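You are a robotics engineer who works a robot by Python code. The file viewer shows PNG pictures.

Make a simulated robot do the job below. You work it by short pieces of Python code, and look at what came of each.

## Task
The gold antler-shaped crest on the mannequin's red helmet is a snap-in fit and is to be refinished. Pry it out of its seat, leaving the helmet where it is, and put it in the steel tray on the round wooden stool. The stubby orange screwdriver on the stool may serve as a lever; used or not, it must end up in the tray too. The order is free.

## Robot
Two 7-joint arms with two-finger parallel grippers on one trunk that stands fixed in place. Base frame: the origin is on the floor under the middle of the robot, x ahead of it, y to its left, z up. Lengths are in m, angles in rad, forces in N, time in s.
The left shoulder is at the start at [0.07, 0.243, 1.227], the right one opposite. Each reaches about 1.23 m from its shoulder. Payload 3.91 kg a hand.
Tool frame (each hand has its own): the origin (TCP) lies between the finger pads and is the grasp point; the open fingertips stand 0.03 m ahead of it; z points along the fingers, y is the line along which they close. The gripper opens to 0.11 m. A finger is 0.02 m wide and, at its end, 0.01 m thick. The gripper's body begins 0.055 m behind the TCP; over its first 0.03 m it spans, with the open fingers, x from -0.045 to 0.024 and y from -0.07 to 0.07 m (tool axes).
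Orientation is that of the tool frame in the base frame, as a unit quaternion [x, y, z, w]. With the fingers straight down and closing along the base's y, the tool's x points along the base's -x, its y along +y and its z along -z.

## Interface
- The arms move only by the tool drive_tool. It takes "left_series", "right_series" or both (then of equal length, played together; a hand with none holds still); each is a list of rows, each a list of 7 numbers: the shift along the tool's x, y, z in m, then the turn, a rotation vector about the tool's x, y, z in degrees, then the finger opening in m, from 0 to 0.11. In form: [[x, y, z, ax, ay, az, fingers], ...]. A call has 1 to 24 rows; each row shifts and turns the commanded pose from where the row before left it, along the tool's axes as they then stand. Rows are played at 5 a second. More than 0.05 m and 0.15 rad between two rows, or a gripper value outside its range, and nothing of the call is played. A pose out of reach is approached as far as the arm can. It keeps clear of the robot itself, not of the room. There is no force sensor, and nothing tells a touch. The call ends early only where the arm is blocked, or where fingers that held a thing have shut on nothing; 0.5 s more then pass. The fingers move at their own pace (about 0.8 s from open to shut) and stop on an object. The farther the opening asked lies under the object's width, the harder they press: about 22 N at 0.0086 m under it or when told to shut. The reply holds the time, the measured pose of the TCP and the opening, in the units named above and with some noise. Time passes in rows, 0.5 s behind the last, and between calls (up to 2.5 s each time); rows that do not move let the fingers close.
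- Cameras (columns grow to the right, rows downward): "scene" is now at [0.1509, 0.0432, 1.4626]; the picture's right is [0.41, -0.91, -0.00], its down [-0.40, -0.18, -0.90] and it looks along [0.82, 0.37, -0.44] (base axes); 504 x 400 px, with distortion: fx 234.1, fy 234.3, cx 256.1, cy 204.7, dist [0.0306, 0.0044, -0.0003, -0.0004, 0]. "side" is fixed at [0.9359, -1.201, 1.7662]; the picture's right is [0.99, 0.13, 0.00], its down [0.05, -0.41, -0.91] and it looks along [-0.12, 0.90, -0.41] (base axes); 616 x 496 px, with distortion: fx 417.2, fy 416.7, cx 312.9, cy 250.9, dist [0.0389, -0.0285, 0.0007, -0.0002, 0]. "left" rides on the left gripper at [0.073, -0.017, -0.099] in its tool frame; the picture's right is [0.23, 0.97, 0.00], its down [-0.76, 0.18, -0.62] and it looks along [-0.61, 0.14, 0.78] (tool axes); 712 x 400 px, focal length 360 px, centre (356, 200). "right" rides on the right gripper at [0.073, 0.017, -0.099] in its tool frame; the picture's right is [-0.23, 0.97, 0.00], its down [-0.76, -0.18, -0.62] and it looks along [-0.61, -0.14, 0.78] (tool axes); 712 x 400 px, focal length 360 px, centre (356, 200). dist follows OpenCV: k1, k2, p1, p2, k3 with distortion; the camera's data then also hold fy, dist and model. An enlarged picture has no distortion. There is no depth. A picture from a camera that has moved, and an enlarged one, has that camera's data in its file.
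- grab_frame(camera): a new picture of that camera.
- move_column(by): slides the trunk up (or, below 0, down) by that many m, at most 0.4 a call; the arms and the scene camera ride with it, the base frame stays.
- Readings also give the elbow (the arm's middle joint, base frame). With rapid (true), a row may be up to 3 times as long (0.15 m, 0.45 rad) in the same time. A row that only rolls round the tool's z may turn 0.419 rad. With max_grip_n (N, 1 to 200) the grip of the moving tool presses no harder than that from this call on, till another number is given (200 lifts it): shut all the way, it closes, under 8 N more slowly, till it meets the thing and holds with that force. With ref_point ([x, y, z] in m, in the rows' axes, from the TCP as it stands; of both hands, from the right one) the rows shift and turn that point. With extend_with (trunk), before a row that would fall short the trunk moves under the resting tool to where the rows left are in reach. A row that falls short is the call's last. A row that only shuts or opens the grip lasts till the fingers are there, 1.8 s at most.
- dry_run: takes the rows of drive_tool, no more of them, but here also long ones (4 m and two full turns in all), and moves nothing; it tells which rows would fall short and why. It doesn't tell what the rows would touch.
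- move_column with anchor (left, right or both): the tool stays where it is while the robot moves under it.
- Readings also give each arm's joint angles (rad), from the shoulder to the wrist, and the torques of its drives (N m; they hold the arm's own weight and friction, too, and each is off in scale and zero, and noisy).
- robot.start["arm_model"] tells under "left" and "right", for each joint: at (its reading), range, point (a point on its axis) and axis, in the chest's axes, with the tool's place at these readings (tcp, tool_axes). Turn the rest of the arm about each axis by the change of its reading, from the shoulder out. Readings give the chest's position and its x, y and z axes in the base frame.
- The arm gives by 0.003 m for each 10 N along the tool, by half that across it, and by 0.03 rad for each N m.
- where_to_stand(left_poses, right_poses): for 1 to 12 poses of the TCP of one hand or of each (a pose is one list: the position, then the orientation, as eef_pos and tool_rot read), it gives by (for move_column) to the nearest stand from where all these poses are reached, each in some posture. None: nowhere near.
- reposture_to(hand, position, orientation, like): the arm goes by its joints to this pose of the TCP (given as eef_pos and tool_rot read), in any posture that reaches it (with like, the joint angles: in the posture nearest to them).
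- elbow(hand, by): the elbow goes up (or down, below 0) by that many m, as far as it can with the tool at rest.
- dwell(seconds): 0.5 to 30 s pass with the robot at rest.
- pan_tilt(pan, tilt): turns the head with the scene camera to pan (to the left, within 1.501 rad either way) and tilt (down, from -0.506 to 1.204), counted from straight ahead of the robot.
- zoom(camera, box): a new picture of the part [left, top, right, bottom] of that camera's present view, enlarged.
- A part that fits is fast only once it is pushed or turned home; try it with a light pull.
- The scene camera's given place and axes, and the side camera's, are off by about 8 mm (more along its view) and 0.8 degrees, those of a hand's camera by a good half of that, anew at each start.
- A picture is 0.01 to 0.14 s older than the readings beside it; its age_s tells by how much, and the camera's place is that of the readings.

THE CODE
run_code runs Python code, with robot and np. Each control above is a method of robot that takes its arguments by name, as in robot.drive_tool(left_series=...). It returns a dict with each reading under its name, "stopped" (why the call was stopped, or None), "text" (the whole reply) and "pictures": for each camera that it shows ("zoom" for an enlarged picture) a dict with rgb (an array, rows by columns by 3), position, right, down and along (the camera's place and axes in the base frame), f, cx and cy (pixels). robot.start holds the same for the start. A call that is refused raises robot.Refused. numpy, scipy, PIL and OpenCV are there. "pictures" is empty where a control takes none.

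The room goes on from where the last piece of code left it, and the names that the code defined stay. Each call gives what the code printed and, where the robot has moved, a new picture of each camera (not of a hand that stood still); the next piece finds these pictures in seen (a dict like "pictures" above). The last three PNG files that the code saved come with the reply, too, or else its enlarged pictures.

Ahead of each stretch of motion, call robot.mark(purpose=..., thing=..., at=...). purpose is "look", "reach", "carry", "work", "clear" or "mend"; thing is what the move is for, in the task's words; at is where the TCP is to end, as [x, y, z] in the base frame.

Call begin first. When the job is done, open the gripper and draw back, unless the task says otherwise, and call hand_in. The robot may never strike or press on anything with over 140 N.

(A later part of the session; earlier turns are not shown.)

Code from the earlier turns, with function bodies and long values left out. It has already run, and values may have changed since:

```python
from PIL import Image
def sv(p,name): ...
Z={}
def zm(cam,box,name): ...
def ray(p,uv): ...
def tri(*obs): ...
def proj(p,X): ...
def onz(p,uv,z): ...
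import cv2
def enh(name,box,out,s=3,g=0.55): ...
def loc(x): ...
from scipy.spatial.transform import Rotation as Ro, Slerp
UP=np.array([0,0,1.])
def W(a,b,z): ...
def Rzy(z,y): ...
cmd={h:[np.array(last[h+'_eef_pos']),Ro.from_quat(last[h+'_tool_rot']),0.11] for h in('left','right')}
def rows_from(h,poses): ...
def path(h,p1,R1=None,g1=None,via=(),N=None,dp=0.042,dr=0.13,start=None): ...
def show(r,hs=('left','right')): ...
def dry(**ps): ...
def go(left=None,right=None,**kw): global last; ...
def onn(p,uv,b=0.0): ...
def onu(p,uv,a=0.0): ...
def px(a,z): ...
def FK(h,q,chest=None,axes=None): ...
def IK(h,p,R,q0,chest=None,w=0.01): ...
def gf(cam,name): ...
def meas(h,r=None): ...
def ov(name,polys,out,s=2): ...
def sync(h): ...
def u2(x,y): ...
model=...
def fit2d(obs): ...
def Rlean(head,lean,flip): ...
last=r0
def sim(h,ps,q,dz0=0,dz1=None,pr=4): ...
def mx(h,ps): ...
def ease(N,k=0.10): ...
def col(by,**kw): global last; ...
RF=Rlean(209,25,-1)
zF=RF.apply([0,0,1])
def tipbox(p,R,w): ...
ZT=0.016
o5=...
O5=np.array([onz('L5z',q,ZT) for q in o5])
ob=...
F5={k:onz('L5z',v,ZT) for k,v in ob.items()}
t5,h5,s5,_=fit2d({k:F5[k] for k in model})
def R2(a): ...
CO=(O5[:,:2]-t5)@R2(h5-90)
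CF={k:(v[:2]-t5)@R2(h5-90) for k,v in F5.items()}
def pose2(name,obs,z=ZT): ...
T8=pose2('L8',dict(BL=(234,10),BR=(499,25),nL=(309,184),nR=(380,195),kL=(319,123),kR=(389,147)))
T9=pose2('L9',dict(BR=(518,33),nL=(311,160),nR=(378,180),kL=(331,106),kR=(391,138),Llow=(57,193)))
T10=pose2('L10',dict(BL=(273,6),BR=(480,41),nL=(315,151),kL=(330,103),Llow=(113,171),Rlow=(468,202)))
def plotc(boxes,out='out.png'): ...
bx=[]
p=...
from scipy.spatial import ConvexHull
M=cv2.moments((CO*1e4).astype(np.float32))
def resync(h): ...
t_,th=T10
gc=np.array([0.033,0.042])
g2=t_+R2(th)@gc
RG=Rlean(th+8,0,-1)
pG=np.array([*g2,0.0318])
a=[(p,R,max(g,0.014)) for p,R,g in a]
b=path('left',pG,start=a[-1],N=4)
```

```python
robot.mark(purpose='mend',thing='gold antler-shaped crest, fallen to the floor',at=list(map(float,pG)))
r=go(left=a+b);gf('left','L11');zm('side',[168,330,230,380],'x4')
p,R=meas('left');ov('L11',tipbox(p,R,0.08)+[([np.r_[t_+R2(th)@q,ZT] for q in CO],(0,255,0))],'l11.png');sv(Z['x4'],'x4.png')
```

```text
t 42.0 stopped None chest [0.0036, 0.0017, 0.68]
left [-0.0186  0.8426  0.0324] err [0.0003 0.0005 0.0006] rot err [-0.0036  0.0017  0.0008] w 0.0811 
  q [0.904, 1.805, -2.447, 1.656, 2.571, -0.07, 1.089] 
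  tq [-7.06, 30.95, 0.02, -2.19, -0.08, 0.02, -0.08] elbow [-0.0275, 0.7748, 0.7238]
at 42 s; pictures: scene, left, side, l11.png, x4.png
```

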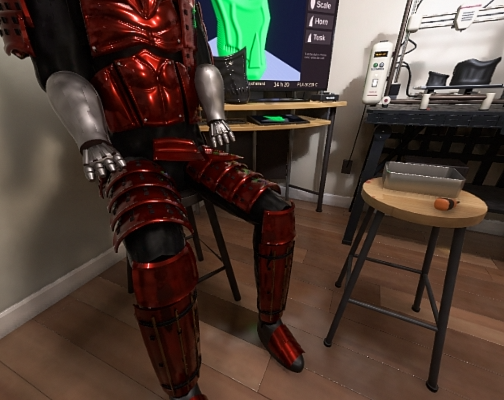

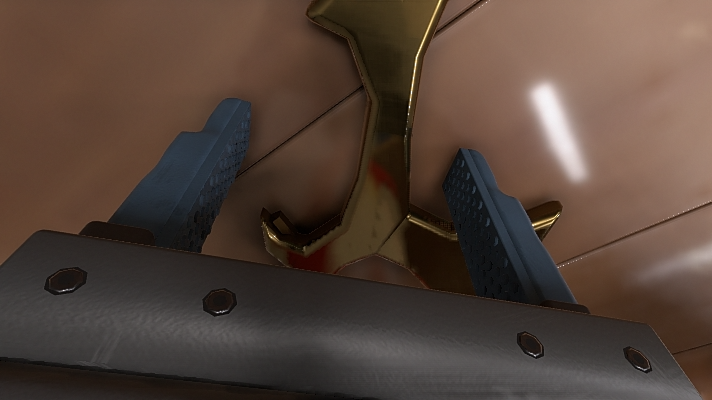

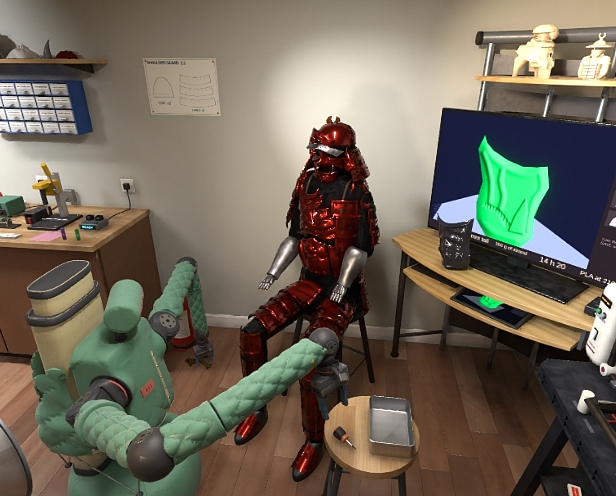

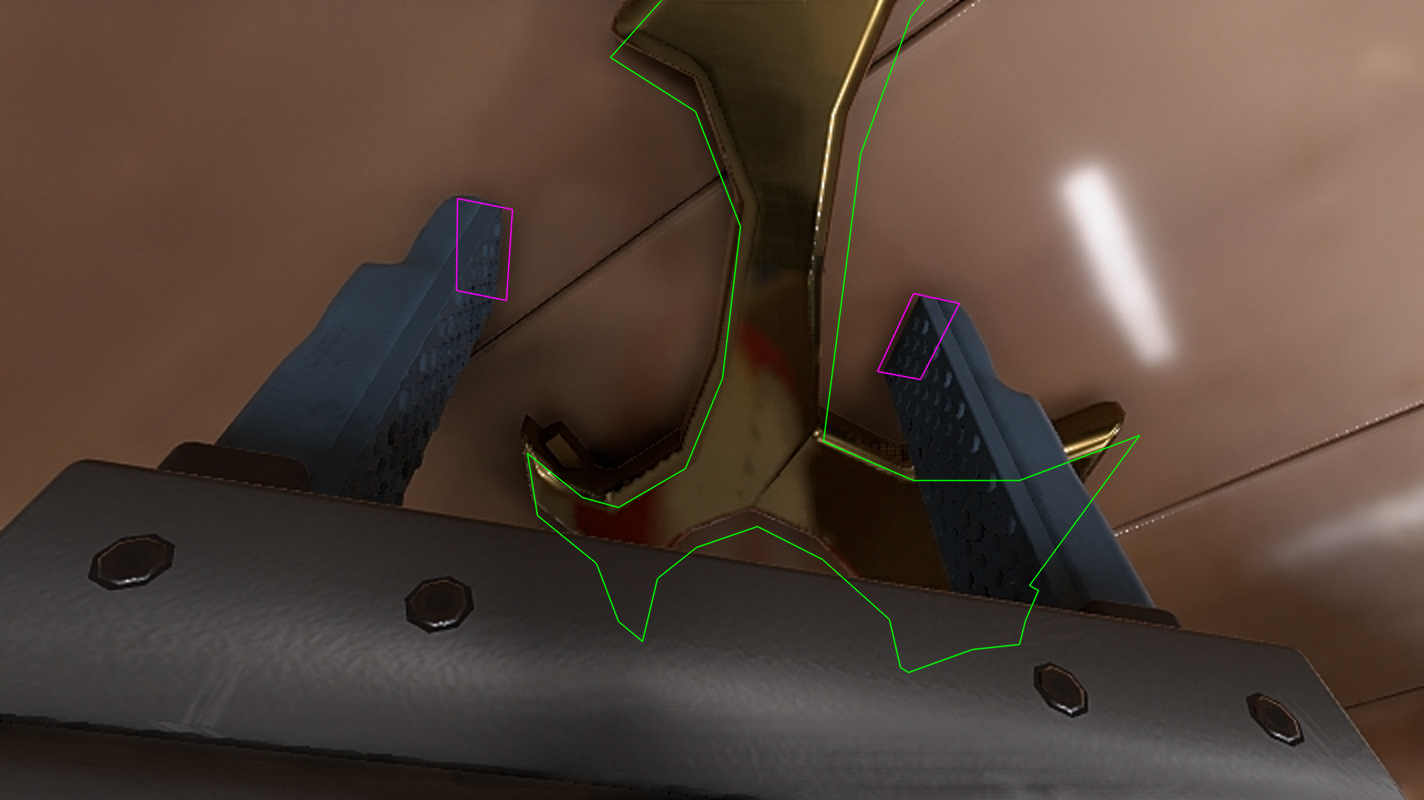

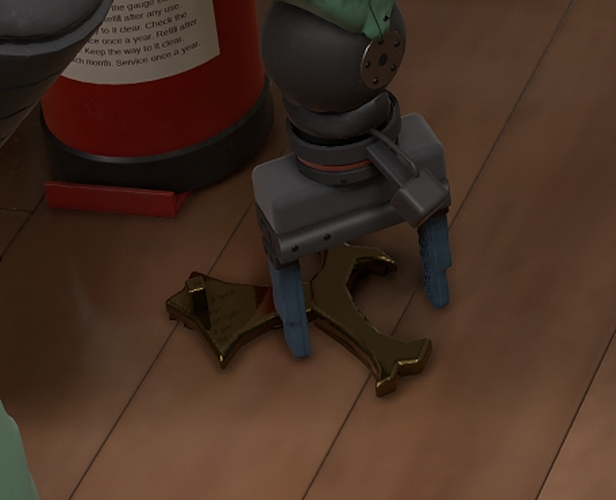

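```python
sync('left');p=cmd['left'][0]
ps=[(p-0.0012*UP*min(1,(i+1)/2),RG,g) for i,g in enumerate((0.071,0.062,0.053,0.044,0.034,0.024,0.014))]
ps.append((ps[-1][0],RG,0.0))
r=go(left=ps);rg_=r;gf('left','L12');zm('side',[168,330,230,380],'x5')
```

```text
t 44.4 stopped None chest [0.0037, 0.0015, 0.68]
left [-0.0176  0.8438  0.0303] err [ 0.001   0.0012 -0.0009] rot err [ 0.001  -0.0027  0.0008] w 0.0601 
  q [0.916, 1.803, -2.457, 1.655, 2.573, -0.063, 1.087] 
  tq [-8.83, 28.28, 0.29, -2.61, -0.05, 0.12, -0.1] elbow [-0.0287, 0.7766, 0.7195]
at 44 s; pictures: scene, left, side, x5.png
```

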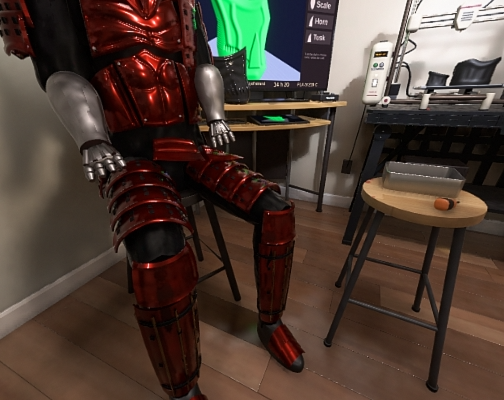

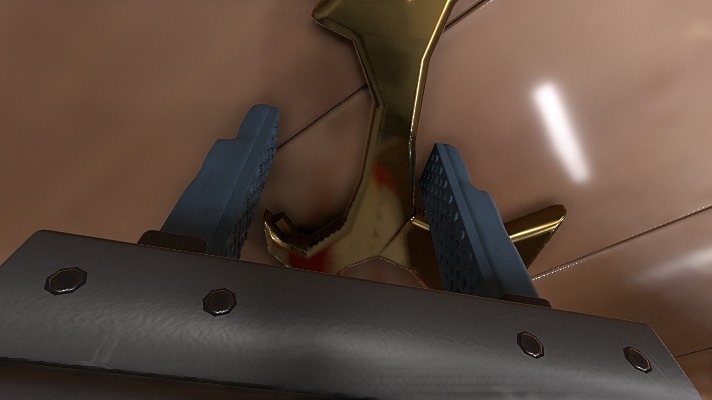

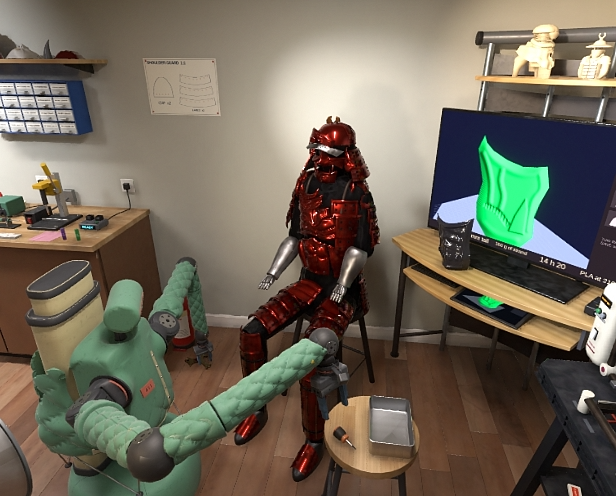

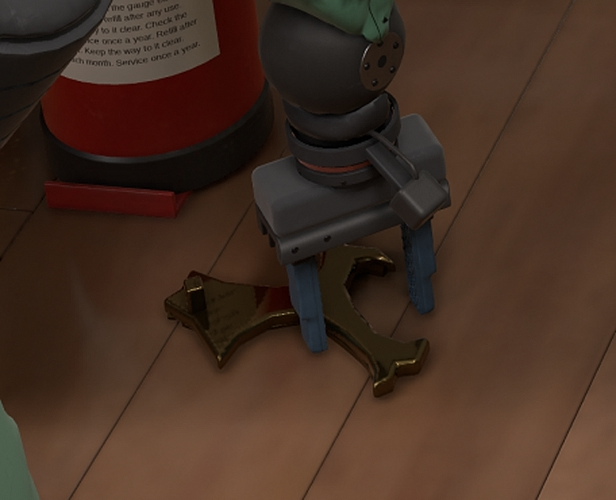

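```python
sync('left');p=cmd['left'][0]
r=go(left=path('left',p+0.04*UP,N=5));gf('left','L13');zm('side',[168,330,230,380],'x6')
```

```text
t 45.7 stopped None chest [0.0036, 0.0016, 0.68]
left [-0.0179  0.8435  0.0712] err [-0.0003 -0.0003  0.0009] rot err [ 0.001  -0.0027  0.0008] w 0.0601 
  q [0.733, 1.859, -2.274, 1.721, 2.534, -0.073, 1.121] 
  tq [-8.56, 37.04, 0.28, -3.43, -0.09, -0.08, -0.18] elbow [-0.0307, 0.7672, 0.7584]
at 46 s; pictures: scene, left, side, x6.png
```

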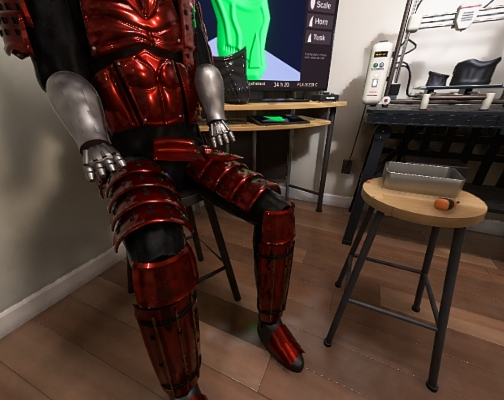

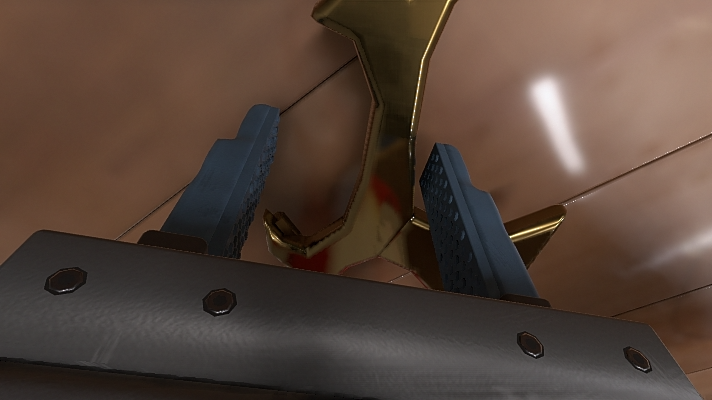

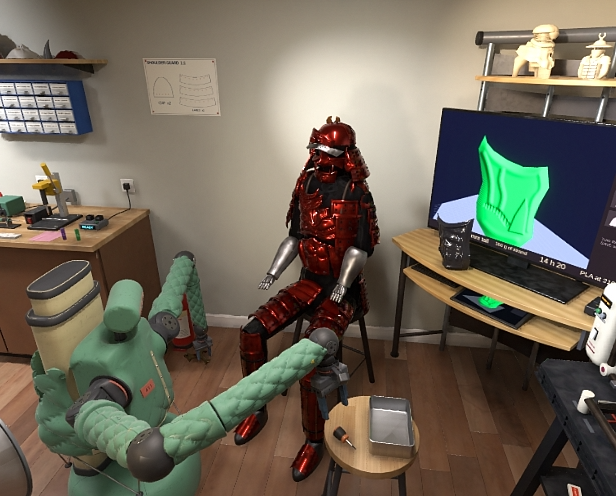

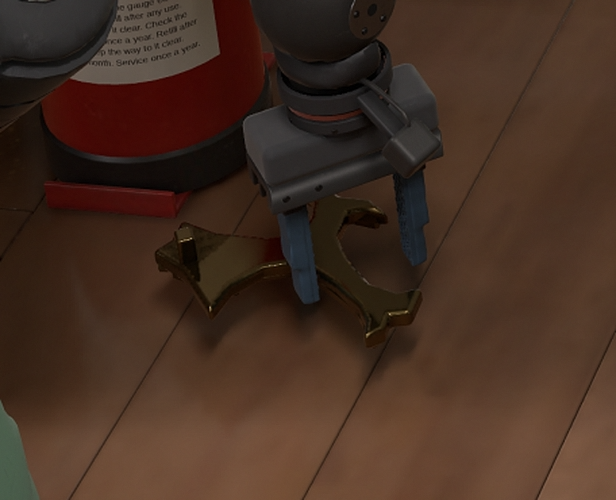

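```python
def und(name,uv):
    p=Z[name]
    if 'dist' not in p:return uv
    K=np.array([[p['f'],0,p['cx']],[0,p['fy'],p['cy']],[0,0,1]])
    return cv2.undistortPoints(np.array([[uv]],float),K,np.array(p['dist'],float),P=K)[0,0]
def tr(*o):return tri(*[(a,und(a,b)) for a,b in o])
MP={}
for k,o in dict(rk=[('S1',(172,325)),('S2',(158,243)),('D0',(253,326))],rhand=[('S0',(150,330)),('S1',(128,250)),('S2',(100,157)),('D0',(266,283))],
  relb=[('S0',(123,262)),('S1',(98,183)),('S2',(65,85)),('D0',(292,244))],rsh=[('S0',(95,195)),('S1',(58,85)),('D0',(297,195))],
  chest=[('S0',(172,200)),('S1',(160,100)),('D0',(320,218))],belly=[('S0',(178,252)),('S1',(165,177)),('S2',(152,85)),('D0',(318,255))],
  lk=[('S0',(268,328)),('S1',(270,270)),('S2',(271,203)),('D0',(314,350))],lhand=[('S0',(229,266)),('S1',(225,201)),('S2',(221,132)),('D0',(338,293))],
  lap=[('S0',(197,287)),('S1',(187,222)),('S2',(175,147)),('D0',(305,292))],rth=[('S0',(172,325)),('S1',(158,262)),('S2',(138,185)),('D0',(280,298))]).items():
    MP[k],e=tr(*o);print(k,MP[k],e)
caps=[(MP['rk'],np.array([0.65,0.75,0.70]),0.10),(MP['rk'],np.array([0.43,0.38,0.05]),0.08),(MP['rhand'],MP['relb'],0.065),(MP['relb'],MP['rsh']+0.1*UP,0.09),
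 (np.array([0.77,0.75,0.8]),np.array([0.77,0.75,1.42]),0.18),(MP['lk'],np.array([0.83,0.68,0.70]),0.10),(MP['lhand'],np.array([0.97,0.65,0.97]),0.065)]
def sd(x):
    d=[]
    for a,b,r_ in caps:
        s=np.clip((x-a)@(b-a)/((b-a)@(b-a)),0,1);d.append(np.linalg.norm(x-a-s*(b-a))-r_)
    return min(d)
# crest outline in the tool frame
p12,R12=meas('left',rg_)
T12=pose2('L12',dict(BL=(566,207),nL=(412,217),Rtop=(265,224),Ltop=(312,12)))
CT=np.array([R12.inv().apply(np.r_[T12[0]+R2(T12[1])@q*0.985,0.004]-p12) for q in CO])
def clr(q,c):
    p,R,pts_,_=FK('left',q,c)
    ua=min(sd(pts_[1]+(pts_[3]-pts_[1])*s)-0.08 for s in np.linspace(0,1,8));fa=min(sd(pts_[3]+(pts_[5]-pts_[3])*s)-0.065 for s in np.linspace(0,1,8))
    cr=min(sd(p+R.apply(x)) for x in CT[::2]);return np.round([ua,fa,cr],2)
c4=np.array(last['chest position'])+0.4*UP
q0=np.array(last['left_joint angles'])
hd0=T12[1]+8;print(T12)
def Rt(hd,tl):return Ro.from_rotvec(np.radians(tl)*np.array([0,-1,0]))*Rlean(hd,0,-1)
from scipy.interpolate import CubicSpline
def spl(pts,N,sfun=None):
    pts=np.array(pts);t=np.r_[0,np.cumsum(np.linalg.norm(np.diff(pts[:,:3],axis=0),axis=1))];cs=CubicSpline(t,pts,bc_type='natural')
    return cs(ease(N)*t[-1])
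p0=meas('left')[0]+0.4*UP
wp=[[*p0,310.15,0],[0.10,0.74,0.74,270,0],[0.28,0.52,0.92,205,2],[0.50,0.25,0.96,140,6],[0.8,0.02,0.95,95,10],[1.0,-0.10,0.92,81,12]]
tj=spl(wp,23)
sync('left')
dry(left=[(x[:3]-0.4*UP,Rt(x[3],x[4]),0) for x in tj])
q=q0.copy()
for x in tj:
    q,e=IK('left',x[:3],Rt(x[3],x[4]),q,c4);print(x[:3].round(2),q.round(2),round(e,3),FK('left',q,c4)[2][3].round(2),clr(q,c4))
```

```text
rk [0.4385 0.4064 0.6195] [0.0041, 0.0038, 0.0021]
rhand [0.4729 0.5556 0.7784] [0.0033, 0.0039, 0.0025, 0.0037]
relb [0.5681 0.7493 0.9093] [0.0018, 0.0033, 0.0076, 0.0054]
rsh [0.5878 0.811  1.1553] [0.0058, 0.0096, 0.0063]
chest [0.7269 0.6159 1.1162] [0.0112, 0.016, 0.0127]
belly [0.711  0.6221 0.9069] [0.014, 0.0095, 0.0155, 0.0123]
lk [0.7434 0.2592 0.6112] [0.0045, 0.008, 0.0017, 0.0129]
lhand [0.8301 0.475  0.7864] [0.0078, 0.0011, 0.0019, 0.0061]
lap [0.6759 0.5312 0.7634] [0.0083, 0.0015, 0.0033, 0.01]
rth [0.5458 0.5518 0.6942] [0.0086, 0.0059, 0.0044, 0.0041]
L12 [-0.065   0.8449] 32.82953993866256 0.972888779880557 0.002687358751851221
(array([-0.065 ,  0.8449]), np.float64(-57.17046006133744))
left hand would fall short: row 8, 9, 10, 11, 12, 13, 14, 15, 16, 17, 18, 19, 20, 21, 22, 23 (row 8: joint 2, 4 at its end (1 is at the shoulder); short by 0.028 m and 0.087 rad; another posture of the arm reaches the last pose; with extend_with the robot looks for a place from which the rows are in reach)
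[-0.01  0.84  0.5 ] [ 0.56  1.88 -2.11  1.77  2.49 -0.07  1.14] 0.0 [-0.02  0.77  1.18] [0.42 0.42 0.47]
[0.01 0.82 0.55] [ 0.34  1.96 -1.89  1.89  2.41 -0.07  1.13] 0.001 [-0.    0.76  1.24] [0.42 0.4  0.43]
[0.04 0.8  0.62] [ 0.19  2.08 -1.72  2.02  2.33 -0.08  1.1 ] 0.0 [0.02 0.73 1.31] [0.41 0.37 0.39]
[0.07 0.77 0.68] [ 0.11  2.2  -1.61  2.14  2.26 -0.1   1.04] 0.0 [0.03 0.7  1.37] [0.41 0.33 0.35]
[0.1  0.74 0.74] [ 0.08  2.33 -1.52  2.25  2.18 -0.15  0.98] 0.0 [0.04 0.66 1.42] [0.42 0.3  0.31]
[0.14 0.7  0.8 ] [ 0.08  2.44 -1.42  2.35  2.11 -0.21  0.89] 0.0 [0.04 0.62 1.47] [0.43 0.28 0.27]
[0.18 0.65 0.84] [ 0.14  2.54 -1.31  2.45  2.01 -0.3   0.85] 0.0 [0.02 0.58 1.5 ] [0.43 0.26 0.21]
[0.22 0.6  0.88] [ 0.3   2.54 -1.16  2.48  1.98 -0.53  0.75] 0.018 [-0.04  0.58  1.49] [0.43 0.23 0.15]
[0.26 0.54 0.91] [ 0.34  2.49 -0.96  2.48  2.05 -0.7   0.59] 0.044 [-0.05  0.6   1.48] [0.43 0.2  0.09]
[0.31 0.49 0.93] [ 0.29  2.42 -0.71  2.48  2.08 -0.82  0.52] 0.06 [-0.02  0.62  1.46] [0.43 0.18 0.06]
[0.35 0.43 0.95] [ 0.15  2.36 -0.41  2.48  2.08 -0.88  0.48] 0.063 [0.05 0.64 1.45] [0.43 0.21 0.06]
[0.4  0.37 0.95] [-0.06  2.38 -0.11  2.48  2.07 -0.85  0.45] 0.053 [0.13 0.62 1.47] [0.37 0.24 0.11]
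[0.45 0.31 0.96] [-0.23  2.46  0.12  2.48  2.04 -0.78  0.43] 0.029 [0.2  0.58 1.49] [0.34 0.28 0.16]
[0.5  0.25 0.96] [-0.35  2.54  0.29  2.47  1.95 -0.73  0.41] 0.0 [0.25 0.54 1.49] [0.3  0.29 0.22]
[0.55 0.2  0.96] [-0.52  2.54  0.5   2.35  1.92 -0.82  0.31] 0.0 [0.32 0.54 1.46] [0.24 0.25 0.25]
[0.61 0.15 0.96] [-0.71  2.54  0.7   2.22  1.87 -0.94  0.19] 0.0 [0.39 0.53 1.41] [0.18 0.2  0.24]
[0.67 0.11 0.96] [-0.93  2.54  0.93  2.07  1.79 -1.1   0.05] 0.0 [0.45 0.53 1.34] [0.13 0.15 0.24]
[0.73 0.06 0.96] [-1.12  2.54  1.15  1.94  1.7  -1.22 -0.1 ] 0.017 [0.49 0.52 1.27] [0.1  0.11 0.24]
[0.8  0.02 0.95] [-1.12  2.54  1.13  1.87  1.7  -1.12 -0.28] 0.072 [0.49 0.52 1.27] [0.1  0.11 0.24]
[ 0.86 -0.02  0.94] [-1.12  2.54  1.11  1.82  1.7  -1.02 -0.42] 0.13 [0.49 0.52 1.27] [0.1  0.11 0.25]
[ 0.92 -0.06  0.93] [-1.12  2.54  1.09  1.78  1.69 -0.92 -0.54] 0.189 [0.49 0.52 1.27] [0.1  0.11 0.26]
[ 0.98 -0.09  0.92] [-1.12  2.54  1.08  1.75  1.68 -0.85 -0.62] 0.238 [0.49 0.52 1.27] [0.1  0.11 0.26]
[ 1.   -0.1   0.92] [-1.12  2.54  1.07  1.73  1.68 -0.82 -0.66] 0.261 [0.49 0.52 1.26] [0.1  0.11 0.27]
at 46 s; pictures: scene, side
```

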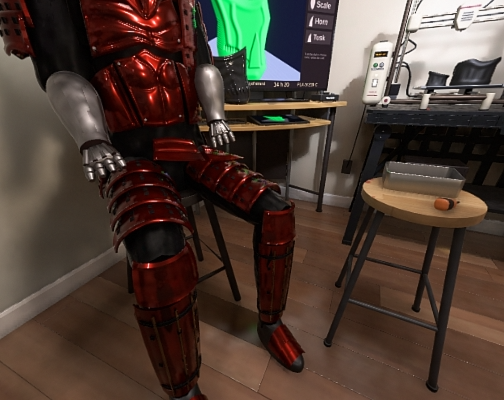

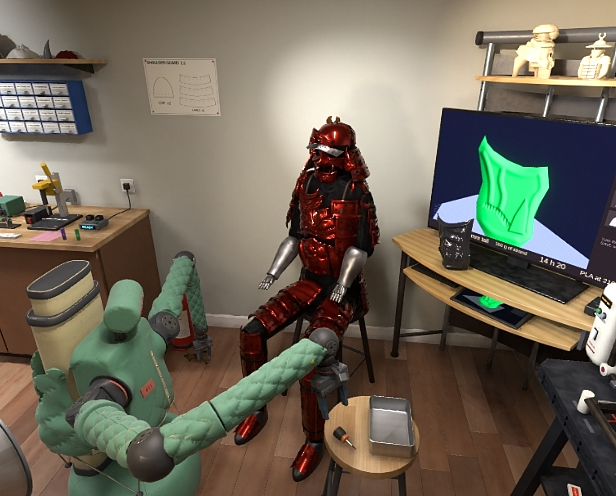

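```python
def seg(qa,qb,c,N=8,pr=True):
    pa,pb=FK('left',qa,c)[0],FK('left',qb,c)[0];d=(pb-pa)/np.linalg.norm(pb-pa)
    for s in np.linspace(0,1,N+1)[1:]:
        q=qa+(qb-qa)*s;p,R,pts_,_=FK('left',q,c);v=p-pa
        print('   ',p.round(2),'dev %.2f tilt %d'%(np.linalg.norm(v-d*(v@d)),np.degrees(np.arccos(-R.apply([0,0,1])[2]))),'elb',pts_[3].round(2),clr(q,c))
qT,e=IK('left',np.array([1.0,-0.1,0.9]),Rt(81,12),np.array([1.7,0.1,-1.7,0.8,1.6,-1.3,0.]),c4,w=0.003);print('T',qT,e)
for pB,hd,like in(([0.30,0.62,1.0],215,[1.3,2.1,-1.3,2.3,1.7,-1.5,0.5]),([0.25,0.68,0.98],230,[1.3,2.1,-1.3,2.3,1.7,-1.5,0.5]),([0.50,0.30,1.0],160,[1.9,1.2,-1.7,2.3,1.6,-1.6,0.3])):
    qB,e=IK('left',np.array(pB),Rt(hd,0),np.array(like),c4,w=0.003);print('B',pB,qB,e);seg(q0,qB,c4);print('  ->T');seg(qB,qT,c4)
```

```text
T [ 1.6616  0.0855 -1.7524  0.9585  1.5825 -1.3478 -0.8457] 3.326045281306563e-05
B [0.3, 0.62, 1.0] [ 1.299   2.1602 -1.1452  2.3794  1.8155 -1.598   0.8653] 1.758435414875205e-05
    [0.09 0.79 0.5 ] dev 0.09 tilt 12 elb [-0.05  0.76  1.16] [0.43 0.36 0.36]
    [0.19 0.74 0.55] dev 0.15 tilt 22 elb [-0.07  0.76  1.17] [0.43 0.27 0.24]
    [0.26 0.7  0.62] dev 0.17 tilt 28 elb [-0.08  0.75  1.18] [0.43 0.19 0.15]
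    [0.31 0.67 0.7 ] dev 0.17 tilt 30 elb [-0.1   0.75  1.18] [0.43 0.13 0.1 ]
    [0.34 0.65 0.78] dev 0.15 tilt 28 elb [-0.12  0.74  1.18] [0.43 0.1  0.07]
    [0.34 0.63 0.86] dev 0.11 tilt 21 elb [-0.15  0.73  1.18] [0.43 0.1  0.05]
    [0.33 0.62 0.93] dev 0.06 tilt 12 elb [-0.17  0.72  1.17] [0.43 0.13 0.07]
    [0.3  0.62 1.  ] dev 0.00 tilt 0 elb [-0.19  0.71  1.17] [0.43 0.18 0.13]
  ->T
    [0.42 0.63 0.97] dev 0.09 tilt 6 elb [-0.07  0.77  1.12] [ 0.42  0.07 -0.  ]
    [0.55 0.6  0.94] dev 0.17 tilt 10 elb [0.07 0.78 1.09] [ 0.34  0.   -0.03]
    [0.67 0.54 0.92] dev 0.22 tilt 12 elb [0.2  0.77 1.07] [ 0.2  -0.04 -0.05]
    [0.79 0.45 0.9 ] dev 0.24 tilt 12 elb [0.33 0.71 1.06] [ 0.08 -0.01 -0.03]
    [0.88 0.33 0.88] dev 0.22 tilt 10 elb [0.45 0.63 1.06] [0.02 0.03 0.03]
    [0.95 0.2  0.88] dev 0.18 tilt 8 elb [0.53 0.52 1.08] [0.07 0.08 0.17]
    [0.99 0.05 0.88] dev 0.10 tilt 7 elb [0.59 0.39 1.1 ] [0.14 0.16 0.26]
    [ 1.  -0.1  0.9] dev 0.00 tilt 12 elb [0.61 0.25 1.12] [0.26 0.28 0.37]
B [0.25, 0.68, 0.98] [ 1.2956  2.2968 -1.2448  2.3241  1.7816 -1.5325  0.9255] 1.611618266314952e-05
    [0.08 0.8  0.5 ] dev 0.08 tilt 11 elb [-0.06  0.76  1.17] [0.43 0.38 0.37]
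    [0.16 0.76 0.55] dev 0.13 tilt 19 elb [-0.08  0.75  1.18] [0.43 0.3  0.28]
    [0.23 0.74 0.62] dev 0.15 tilt 25 elb [-0.11  0.74  1.19] [0.43 0.24 0.2 ]
    [0.27 0.71 0.69] dev 0.15 tilt 26 elb [-0.13  0.73  1.2 ] [0.43 0.18 0.16]
    [0.29 0.7  0.77] dev 0.14 tilt 24 elb [-0.16  0.72  1.2 ] [0.43 0.15 0.12]
    [0.29 0.69 0.84] dev 0.10 tilt 19 elb [-0.19  0.71  1.2 ] [0.43 0.14 0.12]
    [0.28 0.68 0.91] dev 0.06 tilt 10 elb [-0.22  0.69  1.19] [0.43 0.16 0.14]
    [0.25 0.68 0.98] dev 0.00 tilt 0 elb [-0.25  0.67  1.18] [0.43 0.2  0.17]
  ->T
    [0.38 0.69 0.95] dev 0.11 tilt 5 elb [-0.13  0.75  1.13] [0.43 0.07 0.02]
    [0.52 0.67 0.91] dev 0.19 tilt 8 elb [0.01 0.78 1.1 ] [ 0.39 -0.04 -0.06]
    [0.65 0.61 0.89] dev 0.25 tilt 10 elb [0.16 0.78 1.07] [ 0.25 -0.08 -0.12]
    [0.77 0.51 0.87] dev 0.27 tilt 10 elb [0.3  0.73 1.06] [ 0.11 -0.06 -0.05]
    [0.88 0.39 0.86] dev 0.26 tilt 9 elb [0.43 0.65 1.06] [ 0.03  0.01 -0.02]
    [0.95 0.24 0.86] dev 0.21 tilt 7 elb [0.52 0.53 1.08] [0.07 0.07 0.14]
    [0.99 0.07 0.88] dev 0.12 tilt 7 elb [0.59 0.4  1.1 ] [0.14 0.15 0.25]
    [ 1.  -0.1  0.9] dev 0.00 tilt 12 elb [0.61 0.25 1.12] [0.26 0.28 0.37]
B [0.5, 0.3, 1.0] [ 1.9345  1.2361 -1.6998  2.3933  1.8088 -1.632   0.8074] 2.0795658611309234e-05
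    [0.14 0.73 0.45] dev 0.13 tilt 17 elb [-0.01  0.78  1.12] [0.4  0.31 0.29]
    [0.28 0.62 0.48] dev 0.21 tilt 31 elb [0.02 0.78 1.08] [0.38 0.15 0.13]
    [0.38 0.52 0.55] dev 0.24 tilt 40 elb [0.06 0.78 1.06] [ 0.34  0.02 -0.01]
    [0.45 0.44 0.64] dev 0.23 tilt 43 elb [0.11 0.78 1.05] [ 0.3  -0.12 -0.08]
    [0.49 0.38 0.73] dev 0.19 tilt 40 elb [0.15 0.78 1.06] [ 0.25 -0.01 -0.09]
    [0.51 0.34 0.83] dev 0.13 tilt 31 elb [0.2  0.77 1.08] [0.21 0.09 0.03]
    [0.51 0.31 0.91] dev 0.07 tilt 17 elb [0.24 0.76 1.11] [0.17 0.13 0.12]
    [0.5 0.3 1. ] dev 0.00 tilt 0 elb [0.27 0.74 1.15] [0.15 0.15 0.2 ]
  ->T
    [0.59 0.27 1.  ] dev 0.04 tilt 0 elb [0.33 0.71 1.17] [0.09 0.1  0.21]
    [0.67 0.24 1.  ] dev 0.06 tilt 1 elb [0.4  0.66 1.18] [0.06 0.07 0.21]
    [0.75 0.19 0.99] dev 0.08 tilt 2 elb [0.46 0.61 1.18] [0.06 0.07 0.22]
    [0.82 0.14 0.98] dev 0.08 tilt 4 elb [0.51 0.55 1.18] [0.07 0.09 0.24]
    [0.88 0.09 0.96] dev 0.08 tilt 5 elb [0.55 0.48 1.17] [0.09 0.11 0.26]
    [0.93 0.03 0.94] dev 0.06 tilt 7 elb [0.58 0.41 1.16] [0.13 0.15 0.29]
    [ 0.97 -0.04  0.92] dev 0.03 tilt 9 elb [0.6  0.33 1.14] [0.19 0.21 0.32]
    [ 1.  -0.1  0.9] dev 0.00 tilt 12 elb [0.61 0.25 1.12] [0.26 0.28 0.37]
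at 46 s; pictures: none, as the robot has not moved
```

```python
P1=np.array([0.22,0.62,1.03])
ps=path('left',P1-0.4*UP,Rt(235,0),0,via=[[0.03,0.80,0.55]],dp=0.04);print(len(ps));r=dry(left=ps)
q=q0.copy()
for p,R,g in ps:q,e=IK('left',p+0.4*UP,R,q,c4)
print(q,e,FK('left',q,c4)[2][3])
qC,e=IK('left',np.array([0.52,0.24,1.04]),Rt(150,3),np.array([2.0,1.1,-1.7,2.35,1.7,-1.7,0.7]),c4,w=0.003);print(qC,e);seg(q,qC,c4)
```

```text
20
left hand would fall short: row 12, 13, 14, 15, 16, 17, 18, 19 (row 12: joint 2 at its end (1 is at the shoulder); short by 0.01 m and 0.017 rad; another posture of the arm reaches the last pose; with extend_with the robot looks for a place from which the rows are in reach)
[ 1.8173  2.2337 -1.3151  2.4357  1.823  -1.9769  1.1938] 1.6621063496518992e-05 [-0.231   0.6906  1.0143]
[ 1.9795  1.0886 -1.6659  2.3564  1.8433 -1.6129  0.7417] 4.729653291417957e-06
    [0.28 0.6  1.03] dev 0.03 tilt 1 elb [-0.16  0.73  1.02] [0.43 0.21 0.16]
    [0.34 0.56 1.04] dev 0.06 tilt 2 elb [-0.09  0.76  1.04] [0.42 0.19 0.13]
    [0.39 0.52 1.04] dev 0.07 tilt 3 elb [-0.02  0.78  1.06] [0.39 0.19 0.1 ]
    [0.43 0.47 1.04] dev 0.07 tilt 4 elb [0.05 0.78 1.08] [0.35 0.2  0.11]
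    [0.47 0.42 1.05] dev 0.07 tilt 4 elb [0.13 0.78 1.1 ] [0.28 0.19 0.15]
    [0.49 0.36 1.05] dev 0.05 tilt 4 elb [0.2  0.77 1.13] [0.21 0.17 0.17]
    [0.51 0.3  1.05] dev 0.03 tilt 3 elb [0.27 0.74 1.16] [0.15 0.15 0.23]
    [0.52 0.24 1.04] dev 0.00 tilt 3 elb [0.33 0.7  1.19] [0.1  0.12 0.28]
at 46 s; pictures: scene, side
```

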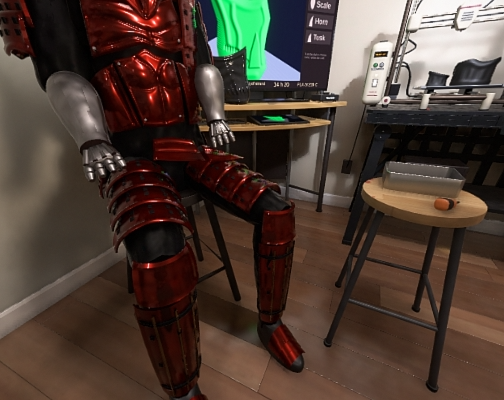

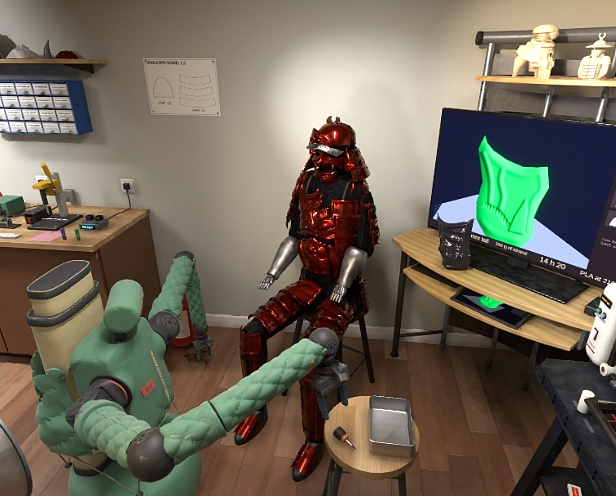

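```python
for P1 in([0.12,0.84,1.02],[0.15,0.80,0.95]):
    ps=path('left',np.array(P1)-0.4*UP,Rt(250,0),0,dp=0.04);r=dry(left=ps)
    q=q0.copy()
    for p,R,g in ps:q,e=IK('left',p+0.4*UP,R,q,c4)
    print(q,e,FK('left',q,c4)[2][3]);seg(q,qC,c4)
pB=np.array([0.20,0.63,0.98]);RB=Rt(235,0)
qB,e=IK('left',pB,RB,np.array([1.35,2.35,-1.3,2.4,1.8,-1.4,1.0]),c4,w=0.003);print('B',qB,e);seg(q0,qB,c4);print('->C');seg(qB,qC,c4)
print(robot.where_to_stand(left_poses=[[*(pB-0.4*UP),*RB.as_quat()],[0.52,0.24,0.64,*Rt(150,3).as_quat()]])['text'])
```

```text
every row is in reach
[ 1.0645  2.5356 -1.2878  2.0274  1.9321 -1.3746  0.7371] 1.4939989439386082e-05 [-0.2994  0.58    1.2944]
    [0.21 0.79 0.96] dev 0.08 tilt 7 elb [-0.26  0.65  1.22] [0.43 0.22 0.22]
    [0.3  0.73 0.92] dev 0.14 tilt 13 elb [-0.2   0.71  1.16] [0.43 0.13 0.12]
    [0.38 0.65 0.91] dev 0.16 tilt 16 elb [-0.12  0.75  1.12] [0.43 0.06 0.01]
    [0.45 0.57 0.92] dev 0.16 tilt 17 elb [-0.03  0.78  1.09] [ 0.4   0.05 -0.04]
    [0.5  0.48 0.95] dev 0.14 tilt 15 elb [0.07 0.78 1.08] [0.34 0.1  0.02]
    [0.52 0.39 0.98] dev 0.10 tilt 12 elb [0.17 0.77 1.1 ] [0.24 0.14 0.11]
    [0.53 0.31 1.01] dev 0.06 tilt 6 elb [0.25 0.75 1.13] [0.16 0.14 0.2 ]
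    [0.52 0.24 1.04] dev 0.00 tilt 3 elb [0.33 0.7  1.19] [0.1  0.12 0.28]
every row is in reach
[ 0.7833  2.5356 -1.3565  2.1366  2.0041 -1.0256  0.7718] 0.0001089902504954469 [-0.227   0.5807  1.3856]
    [0.22 0.75 0.89] dev 0.08 tilt 9 elb [-0.22  0.65  1.3 ] [0.43 0.21 0.21]
    [0.3  0.68 0.85] dev 0.13 tilt 17 elb [-0.18  0.71  1.21] [0.43 0.13 0.1 ]
    [0.37 0.6  0.84] dev 0.16 tilt 21 elb [-0.11  0.75  1.15] [ 0.43  0.07 -0.  ]
    [0.43 0.52 0.86] dev 0.16 tilt 23 elb [-0.02  0.78  1.1 ] [ 0.4   0.06 -0.05]
    [0.48 0.45 0.9 ] dev 0.14 tilt 21 elb [0.07 0.78 1.08] [0.34 0.11 0.  ]
    [0.51 0.37 0.94] dev 0.10 tilt 16 elb [0.17 0.77 1.09] [0.24 0.14 0.09]
    [0.52 0.3  0.99] dev 0.06 tilt 9 elb [0.26 0.75 1.13] [0.16 0.14 0.19]
    [0.52 0.24 1.04] dev 0.00 tilt 3 elb [0.33 0.7  1.19] [0.1  0.12 0.28]
B [ 1.2978  2.4233 -1.2424  2.4594  1.8106 -1.5038  1.0217] 4.451783160077597e-06
    [0.08 0.8  0.51] dev 0.08 tilt 11 elb [-0.06  0.76  1.18] [0.43 0.38 0.37]
    [0.16 0.76 0.57] dev 0.13 tilt 20 elb [-0.09  0.75  1.19] [0.43 0.31 0.27]
    [0.21 0.72 0.64] dev 0.15 tilt 26 elb [-0.13  0.73  1.2 ] [0.43 0.24 0.2 ]
    [0.25 0.69 0.71] dev 0.15 tilt 27 elb [-0.16  0.72  1.21] [0.43 0.2  0.16]
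    [0.26 0.67 0.79] dev 0.13 tilt 25 elb [-0.19  0.7   1.21] [0.43 0.18 0.14]
    [0.25 0.65 0.86] dev 0.10 tilt 20 elb [-0.23  0.68  1.21] [0.43 0.19 0.14]
    [0.23 0.64 0.92] dev 0.05 tilt 11 elb [-0.27  0.65  1.21] [0.43 0.21 0.17]
    [0.2  0.63 0.98] dev 0.00 tilt 0 elb [-0.3   0.62  1.19] [0.43 0.26 0.22]
->C
    [0.26 0.6  0.96] dev 0.04 tilt 4 elb [-0.24  0.68  1.15] [0.43 0.21 0.15]
    [0.32 0.57 0.95] dev 0.07 tilt 8 elb [-0.17  0.73  1.11] [0.43 0.18 0.08]
    [0.38 0.52 0.95] dev 0.08 tilt 10 elb [-0.09  0.76  1.09] [0.42 0.16 0.05]
    [0.42 0.47 0.96] dev 0.09 tilt 11 elb [0.   0.78 1.08] [0.39 0.17 0.04]
    [0.46 0.42 0.98] dev 0.08 tilt 10 elb [0.09 0.78 1.09] [0.31 0.18 0.09]
    [0.49 0.36 1.  ] dev 0.06 tilt 8 elb [0.18 0.77 1.11] [0.23 0.17 0.15]
    [0.51 0.3  1.02] dev 0.03 tilt 4 elb [0.26 0.75 1.14] [0.15 0.15 0.22]
    [0.52 0.24 1.04] dev 0.00 tilt 3 elb [0.33 0.7  1.19] [0.1  0.12 0.28]
by: 0.0
at 46 s; pictures: scene, side
```

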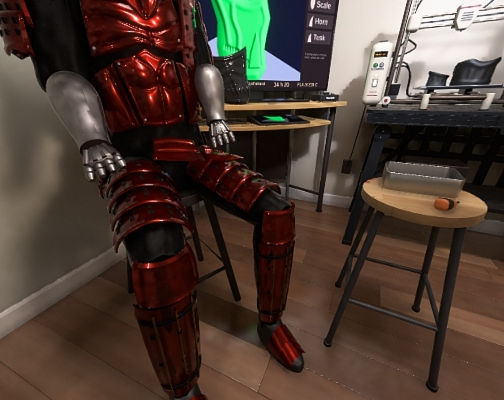

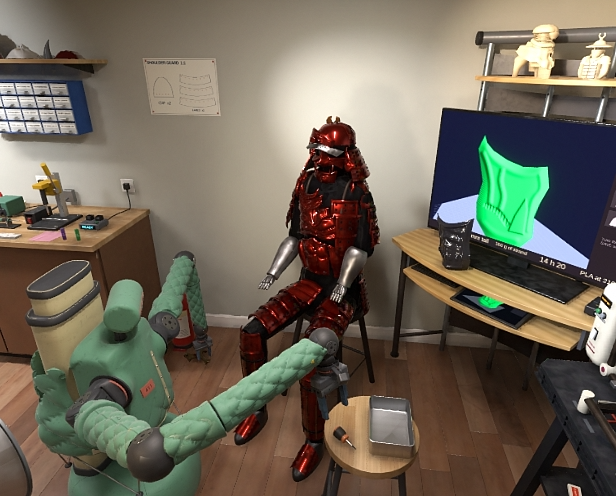

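```python
pB=np.array([0.19,0.64,1.05]);RB=Rt(235,0)
qB,e=IK('left',pB,RB,np.array([1.5,2.35,-1.15,2.4,1.8,-1.8,1.1]),c4,w=0.003);print('B',qB,e);seg(q0,qB,c4)
pC=np.array([0.52,0.22,1.08]);RC=Rt(150,4)
qC,e=IK('left',pC,RC,np.array([2.1,1.05,-1.7,2.35,1.8,-1.7,0.7]),c4,w=0.003);print('C',qC,e);seg(qB,qC,c4)
robot.mark(purpose='carry',thing='gold antler-shaped crest',at=[1.025,-0.115,0.66])
r=col(0.4)
def rep(h,p,R,like):
    global last
    r=robot.reposture_to(hand=h,position=list(map(float,p)),orientation=list(map(float,R.as_quat())),like=list(map(float,like)))
    last=r;cmd[h][0]=np.array(p);cmd[h][1]=R;show(r,[h]);return r
ok_=min(clr(q0+(qB-q0)*s,c4).min() for s in np.linspace(0,1,15))>0.08
if ok_ and r['left_gripper_width']>0.055: r=rep('left',pB,RB,qB)
```

```text
B [ 1.5279  2.3626 -1.1452  2.4037  1.8888 -1.8102  1.0459] 3.53840459396676e-06
    [0.1  0.79 0.51] dev 0.10 tilt 13 elb [-0.06  0.76  1.17] [0.43 0.36 0.35]
    [0.2  0.75 0.57] dev 0.17 tilt 24 elb [-0.09  0.75  1.18] [0.43 0.28 0.23]
    [0.26 0.72 0.66] dev 0.21 tilt 30 elb [-0.12  0.74  1.18] [0.43 0.21 0.15]
    [0.3  0.69 0.75] dev 0.21 tilt 32 elb [-0.16  0.73  1.18] [0.43 0.15 0.1 ]
    [0.3  0.67 0.84] dev 0.18 tilt 29 elb [-0.19  0.71  1.17] [0.43 0.14 0.11]
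    [0.28 0.66 0.92] dev 0.13 tilt 22 elb [-0.23  0.69  1.16] [0.43 0.16 0.13]
    [0.24 0.65 0.99] dev 0.07 tilt 12 elb [-0.26  0.67  1.14] [0.43 0.21 0.19]
    [0.19 0.64 1.05] dev 0.00 tilt 0 elb [-0.29  0.65  1.11] [0.43 0.27 0.25]
C [ 2.0714  1.036  -1.6787  2.3312  1.9105 -1.6139  0.7667] 4.295954878202205e-06
    [0.26 0.61 1.04] dev 0.04 tilt 3 elb [-0.22  0.7   1.09] [0.43 0.22 0.17]
    [0.32 0.58 1.03] dev 0.07 tilt 6 elb [-0.14  0.74  1.07] [0.43 0.18 0.13]
    [0.38 0.53 1.03] dev 0.09 tilt 8 elb [-0.06  0.77  1.07] [0.41 0.17 0.09]
    [0.43 0.48 1.04] dev 0.09 tilt 9 elb [0.03 0.78 1.08] [0.37 0.18 0.11]
    [0.47 0.41 1.05] dev 0.08 tilt 8 elb [0.12 0.78 1.1 ] [0.29 0.18 0.15]
    [0.5  0.35 1.06] dev 0.06 tilt 7 elb [0.2  0.76 1.13] [0.21 0.17 0.18]
    [0.51 0.28 1.07] dev 0.03 tilt 5 elb [0.28 0.73 1.17] [0.14 0.15 0.24]
    [0.52 0.22 1.08] dev 0.00 tilt 4 elb [0.34 0.69 1.22] [0.1  0.12 0.31]
t 51.1 stopped None chest [0.0046, 0.0044, 1.0818]
left [-0.0195  0.8429  0.4691] err [0. 0. 0.] rot err [ 0.001  -0.0027  0.0008] w 0.0601 
  q [0.754, 1.861, -2.292, 1.719, 2.468, -0.075, 1.182] 
  tq [-8.29, 35.8, 0.8, -1.83, -0.12, -0.1, -0.02] elbow [-0.0388, 0.7721, 1.1582]
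right [ 0.8784 -0.2609  1.2486] err [0. 0. 0.] rot err [-0.0032 -0.0003  0.0022] w 0.069 
  q [2.108, 0.653, -1.735, 1.405, 1.695, -1.765, -1.723] 
  tq [44.61, -11.1, 16.82, -8.88, 0.56, -0.2, -0.1] elbow [0.462, -0.5403, 1.309]
[-0.526, 0.414]
Traceback (most recent call last):
  File "code41", line 12, in <module>
    if ok_ and r['left_gripper_width']>0.055: r=rep('left',pB,RB,qB)
                                                ~~~^^^^^^^^^^^^^^^^^
  File "code41", line 9, in rep
    r=robot.reposture_to(hand=h,position=list(map(float,p)),orientation=list(map(float,R.as_quat())),like=list(map(float,like)))
Refused: it found no way there; nothing moved
at 51 s; pictures: scene, right, left, side
```

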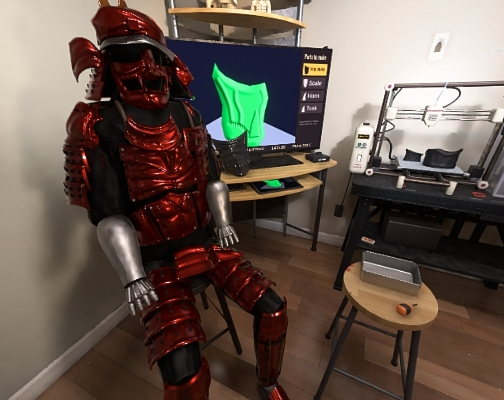

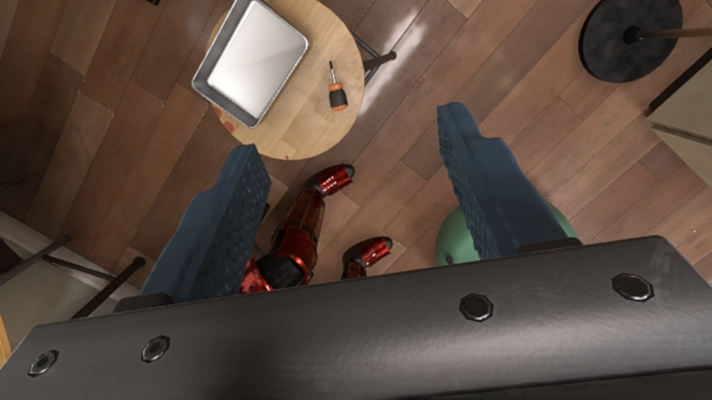

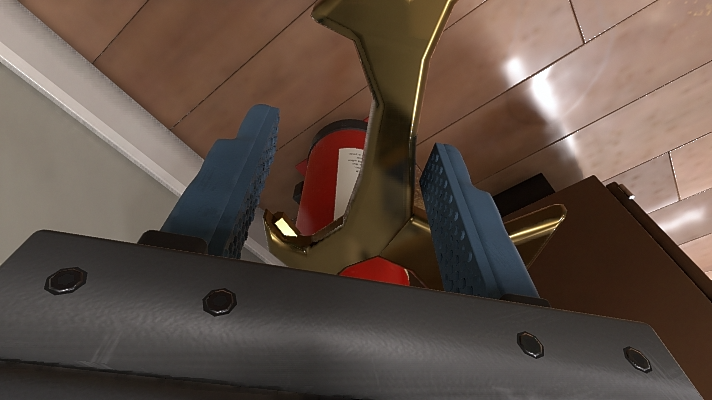

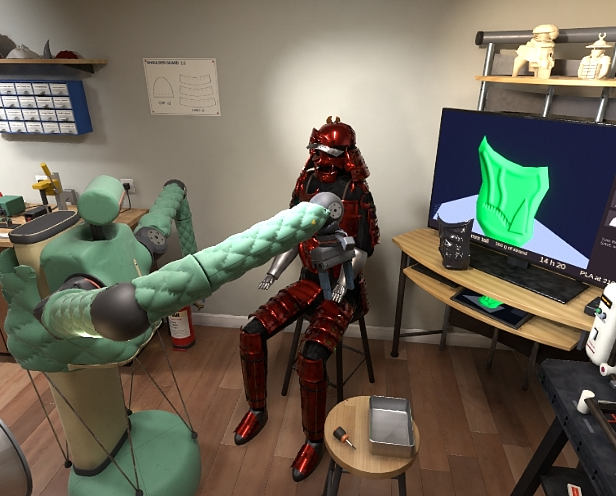

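```python
q0=np.array(last['left_joint angles']);c4=np.array(last['chest position'])
pB=np.array([0.21,0.64,1.01]);RB=Rt(235,0)
qB,e=IK('left',pB,RB,np.array([1.4,2.35,-1.2,2.4,1.8,-1.65,1.0]),c4,w=0.003);print('B',qB,e);seg(q0,qB,c4);seg(qB,qC,c4)
r=rep('left',pB,RB,qB)
```

```text
B [ 1.4057  2.3693 -1.206   2.4249  1.8347 -1.6436  1.0466] 2.0301240546688977e-06
    [0.08 0.8  0.51] dev 0.09 tilt 12 elb [-0.06  0.76  1.17] [0.43 0.37 0.36]
    [0.17 0.76 0.57] dev 0.15 tilt 21 elb [-0.09  0.75  1.18] [0.43 0.29 0.26]
    [0.24 0.72 0.64] dev 0.17 tilt 27 elb [-0.12  0.74  1.19] [0.43 0.23 0.18]
    [0.27 0.7  0.72] dev 0.17 tilt 28 elb [-0.15  0.73  1.19] [0.43 0.18 0.13]
    [0.29 0.67 0.81] dev 0.15 tilt 26 elb [-0.19  0.71  1.19] [0.43 0.16 0.12]
    [0.28 0.66 0.88] dev 0.11 tilt 20 elb [-0.22  0.69  1.18] [0.43 0.16 0.13]
    [0.25 0.65 0.95] dev 0.06 tilt 11 elb [-0.26  0.67  1.17] [0.43 0.2  0.17]
    [0.21 0.64 1.01] dev 0.00 tilt 0 elb [-0.29  0.65  1.15] [0.43 0.25 0.22]
    [0.28 0.61 1.  ] dev 0.04 tilt 4 elb [-0.22  0.7   1.12] [0.43 0.2  0.15]
    [0.34 0.57 0.99] dev 0.07 tilt 8 elb [-0.14  0.74  1.09] [0.43 0.17 0.1 ]
    [0.39 0.52 1.  ] dev 0.09 tilt 10 elb [-0.06  0.77  1.08] [0.41 0.16 0.07]
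    [0.44 0.47 1.01] dev 0.09 tilt 10 elb [0.03 0.79 1.08] [0.37 0.17 0.08]
    [0.48 0.41 1.03] dev 0.08 tilt 10 elb [0.12 0.78 1.1 ] [0.29 0.18 0.14]
    [0.5  0.35 1.05] dev 0.06 tilt 8 elb [0.2  0.77 1.13] [0.21 0.16 0.18]
    [0.52 0.28 1.07] dev 0.03 tilt 5 elb [0.28 0.74 1.17] [0.14 0.14 0.24]
    [0.52 0.22 1.08] dev 0.00 tilt 3 elb [0.34 0.69 1.23] [0.1  0.11 0.31]
Traceback (most recent call last):
  File "code42", line 4, in <module>
    r=rep('left',pB,RB,qB)
  File "code41", line 9, in rep
    r=robot.reposture_to(hand=h,position=list(map(float,p)),orientation=list(map(float,R.as_quat())),like=list(map(float,like)))
Refused: it found no way there; nothing moved
at 51 s; pictures: scene, side
```

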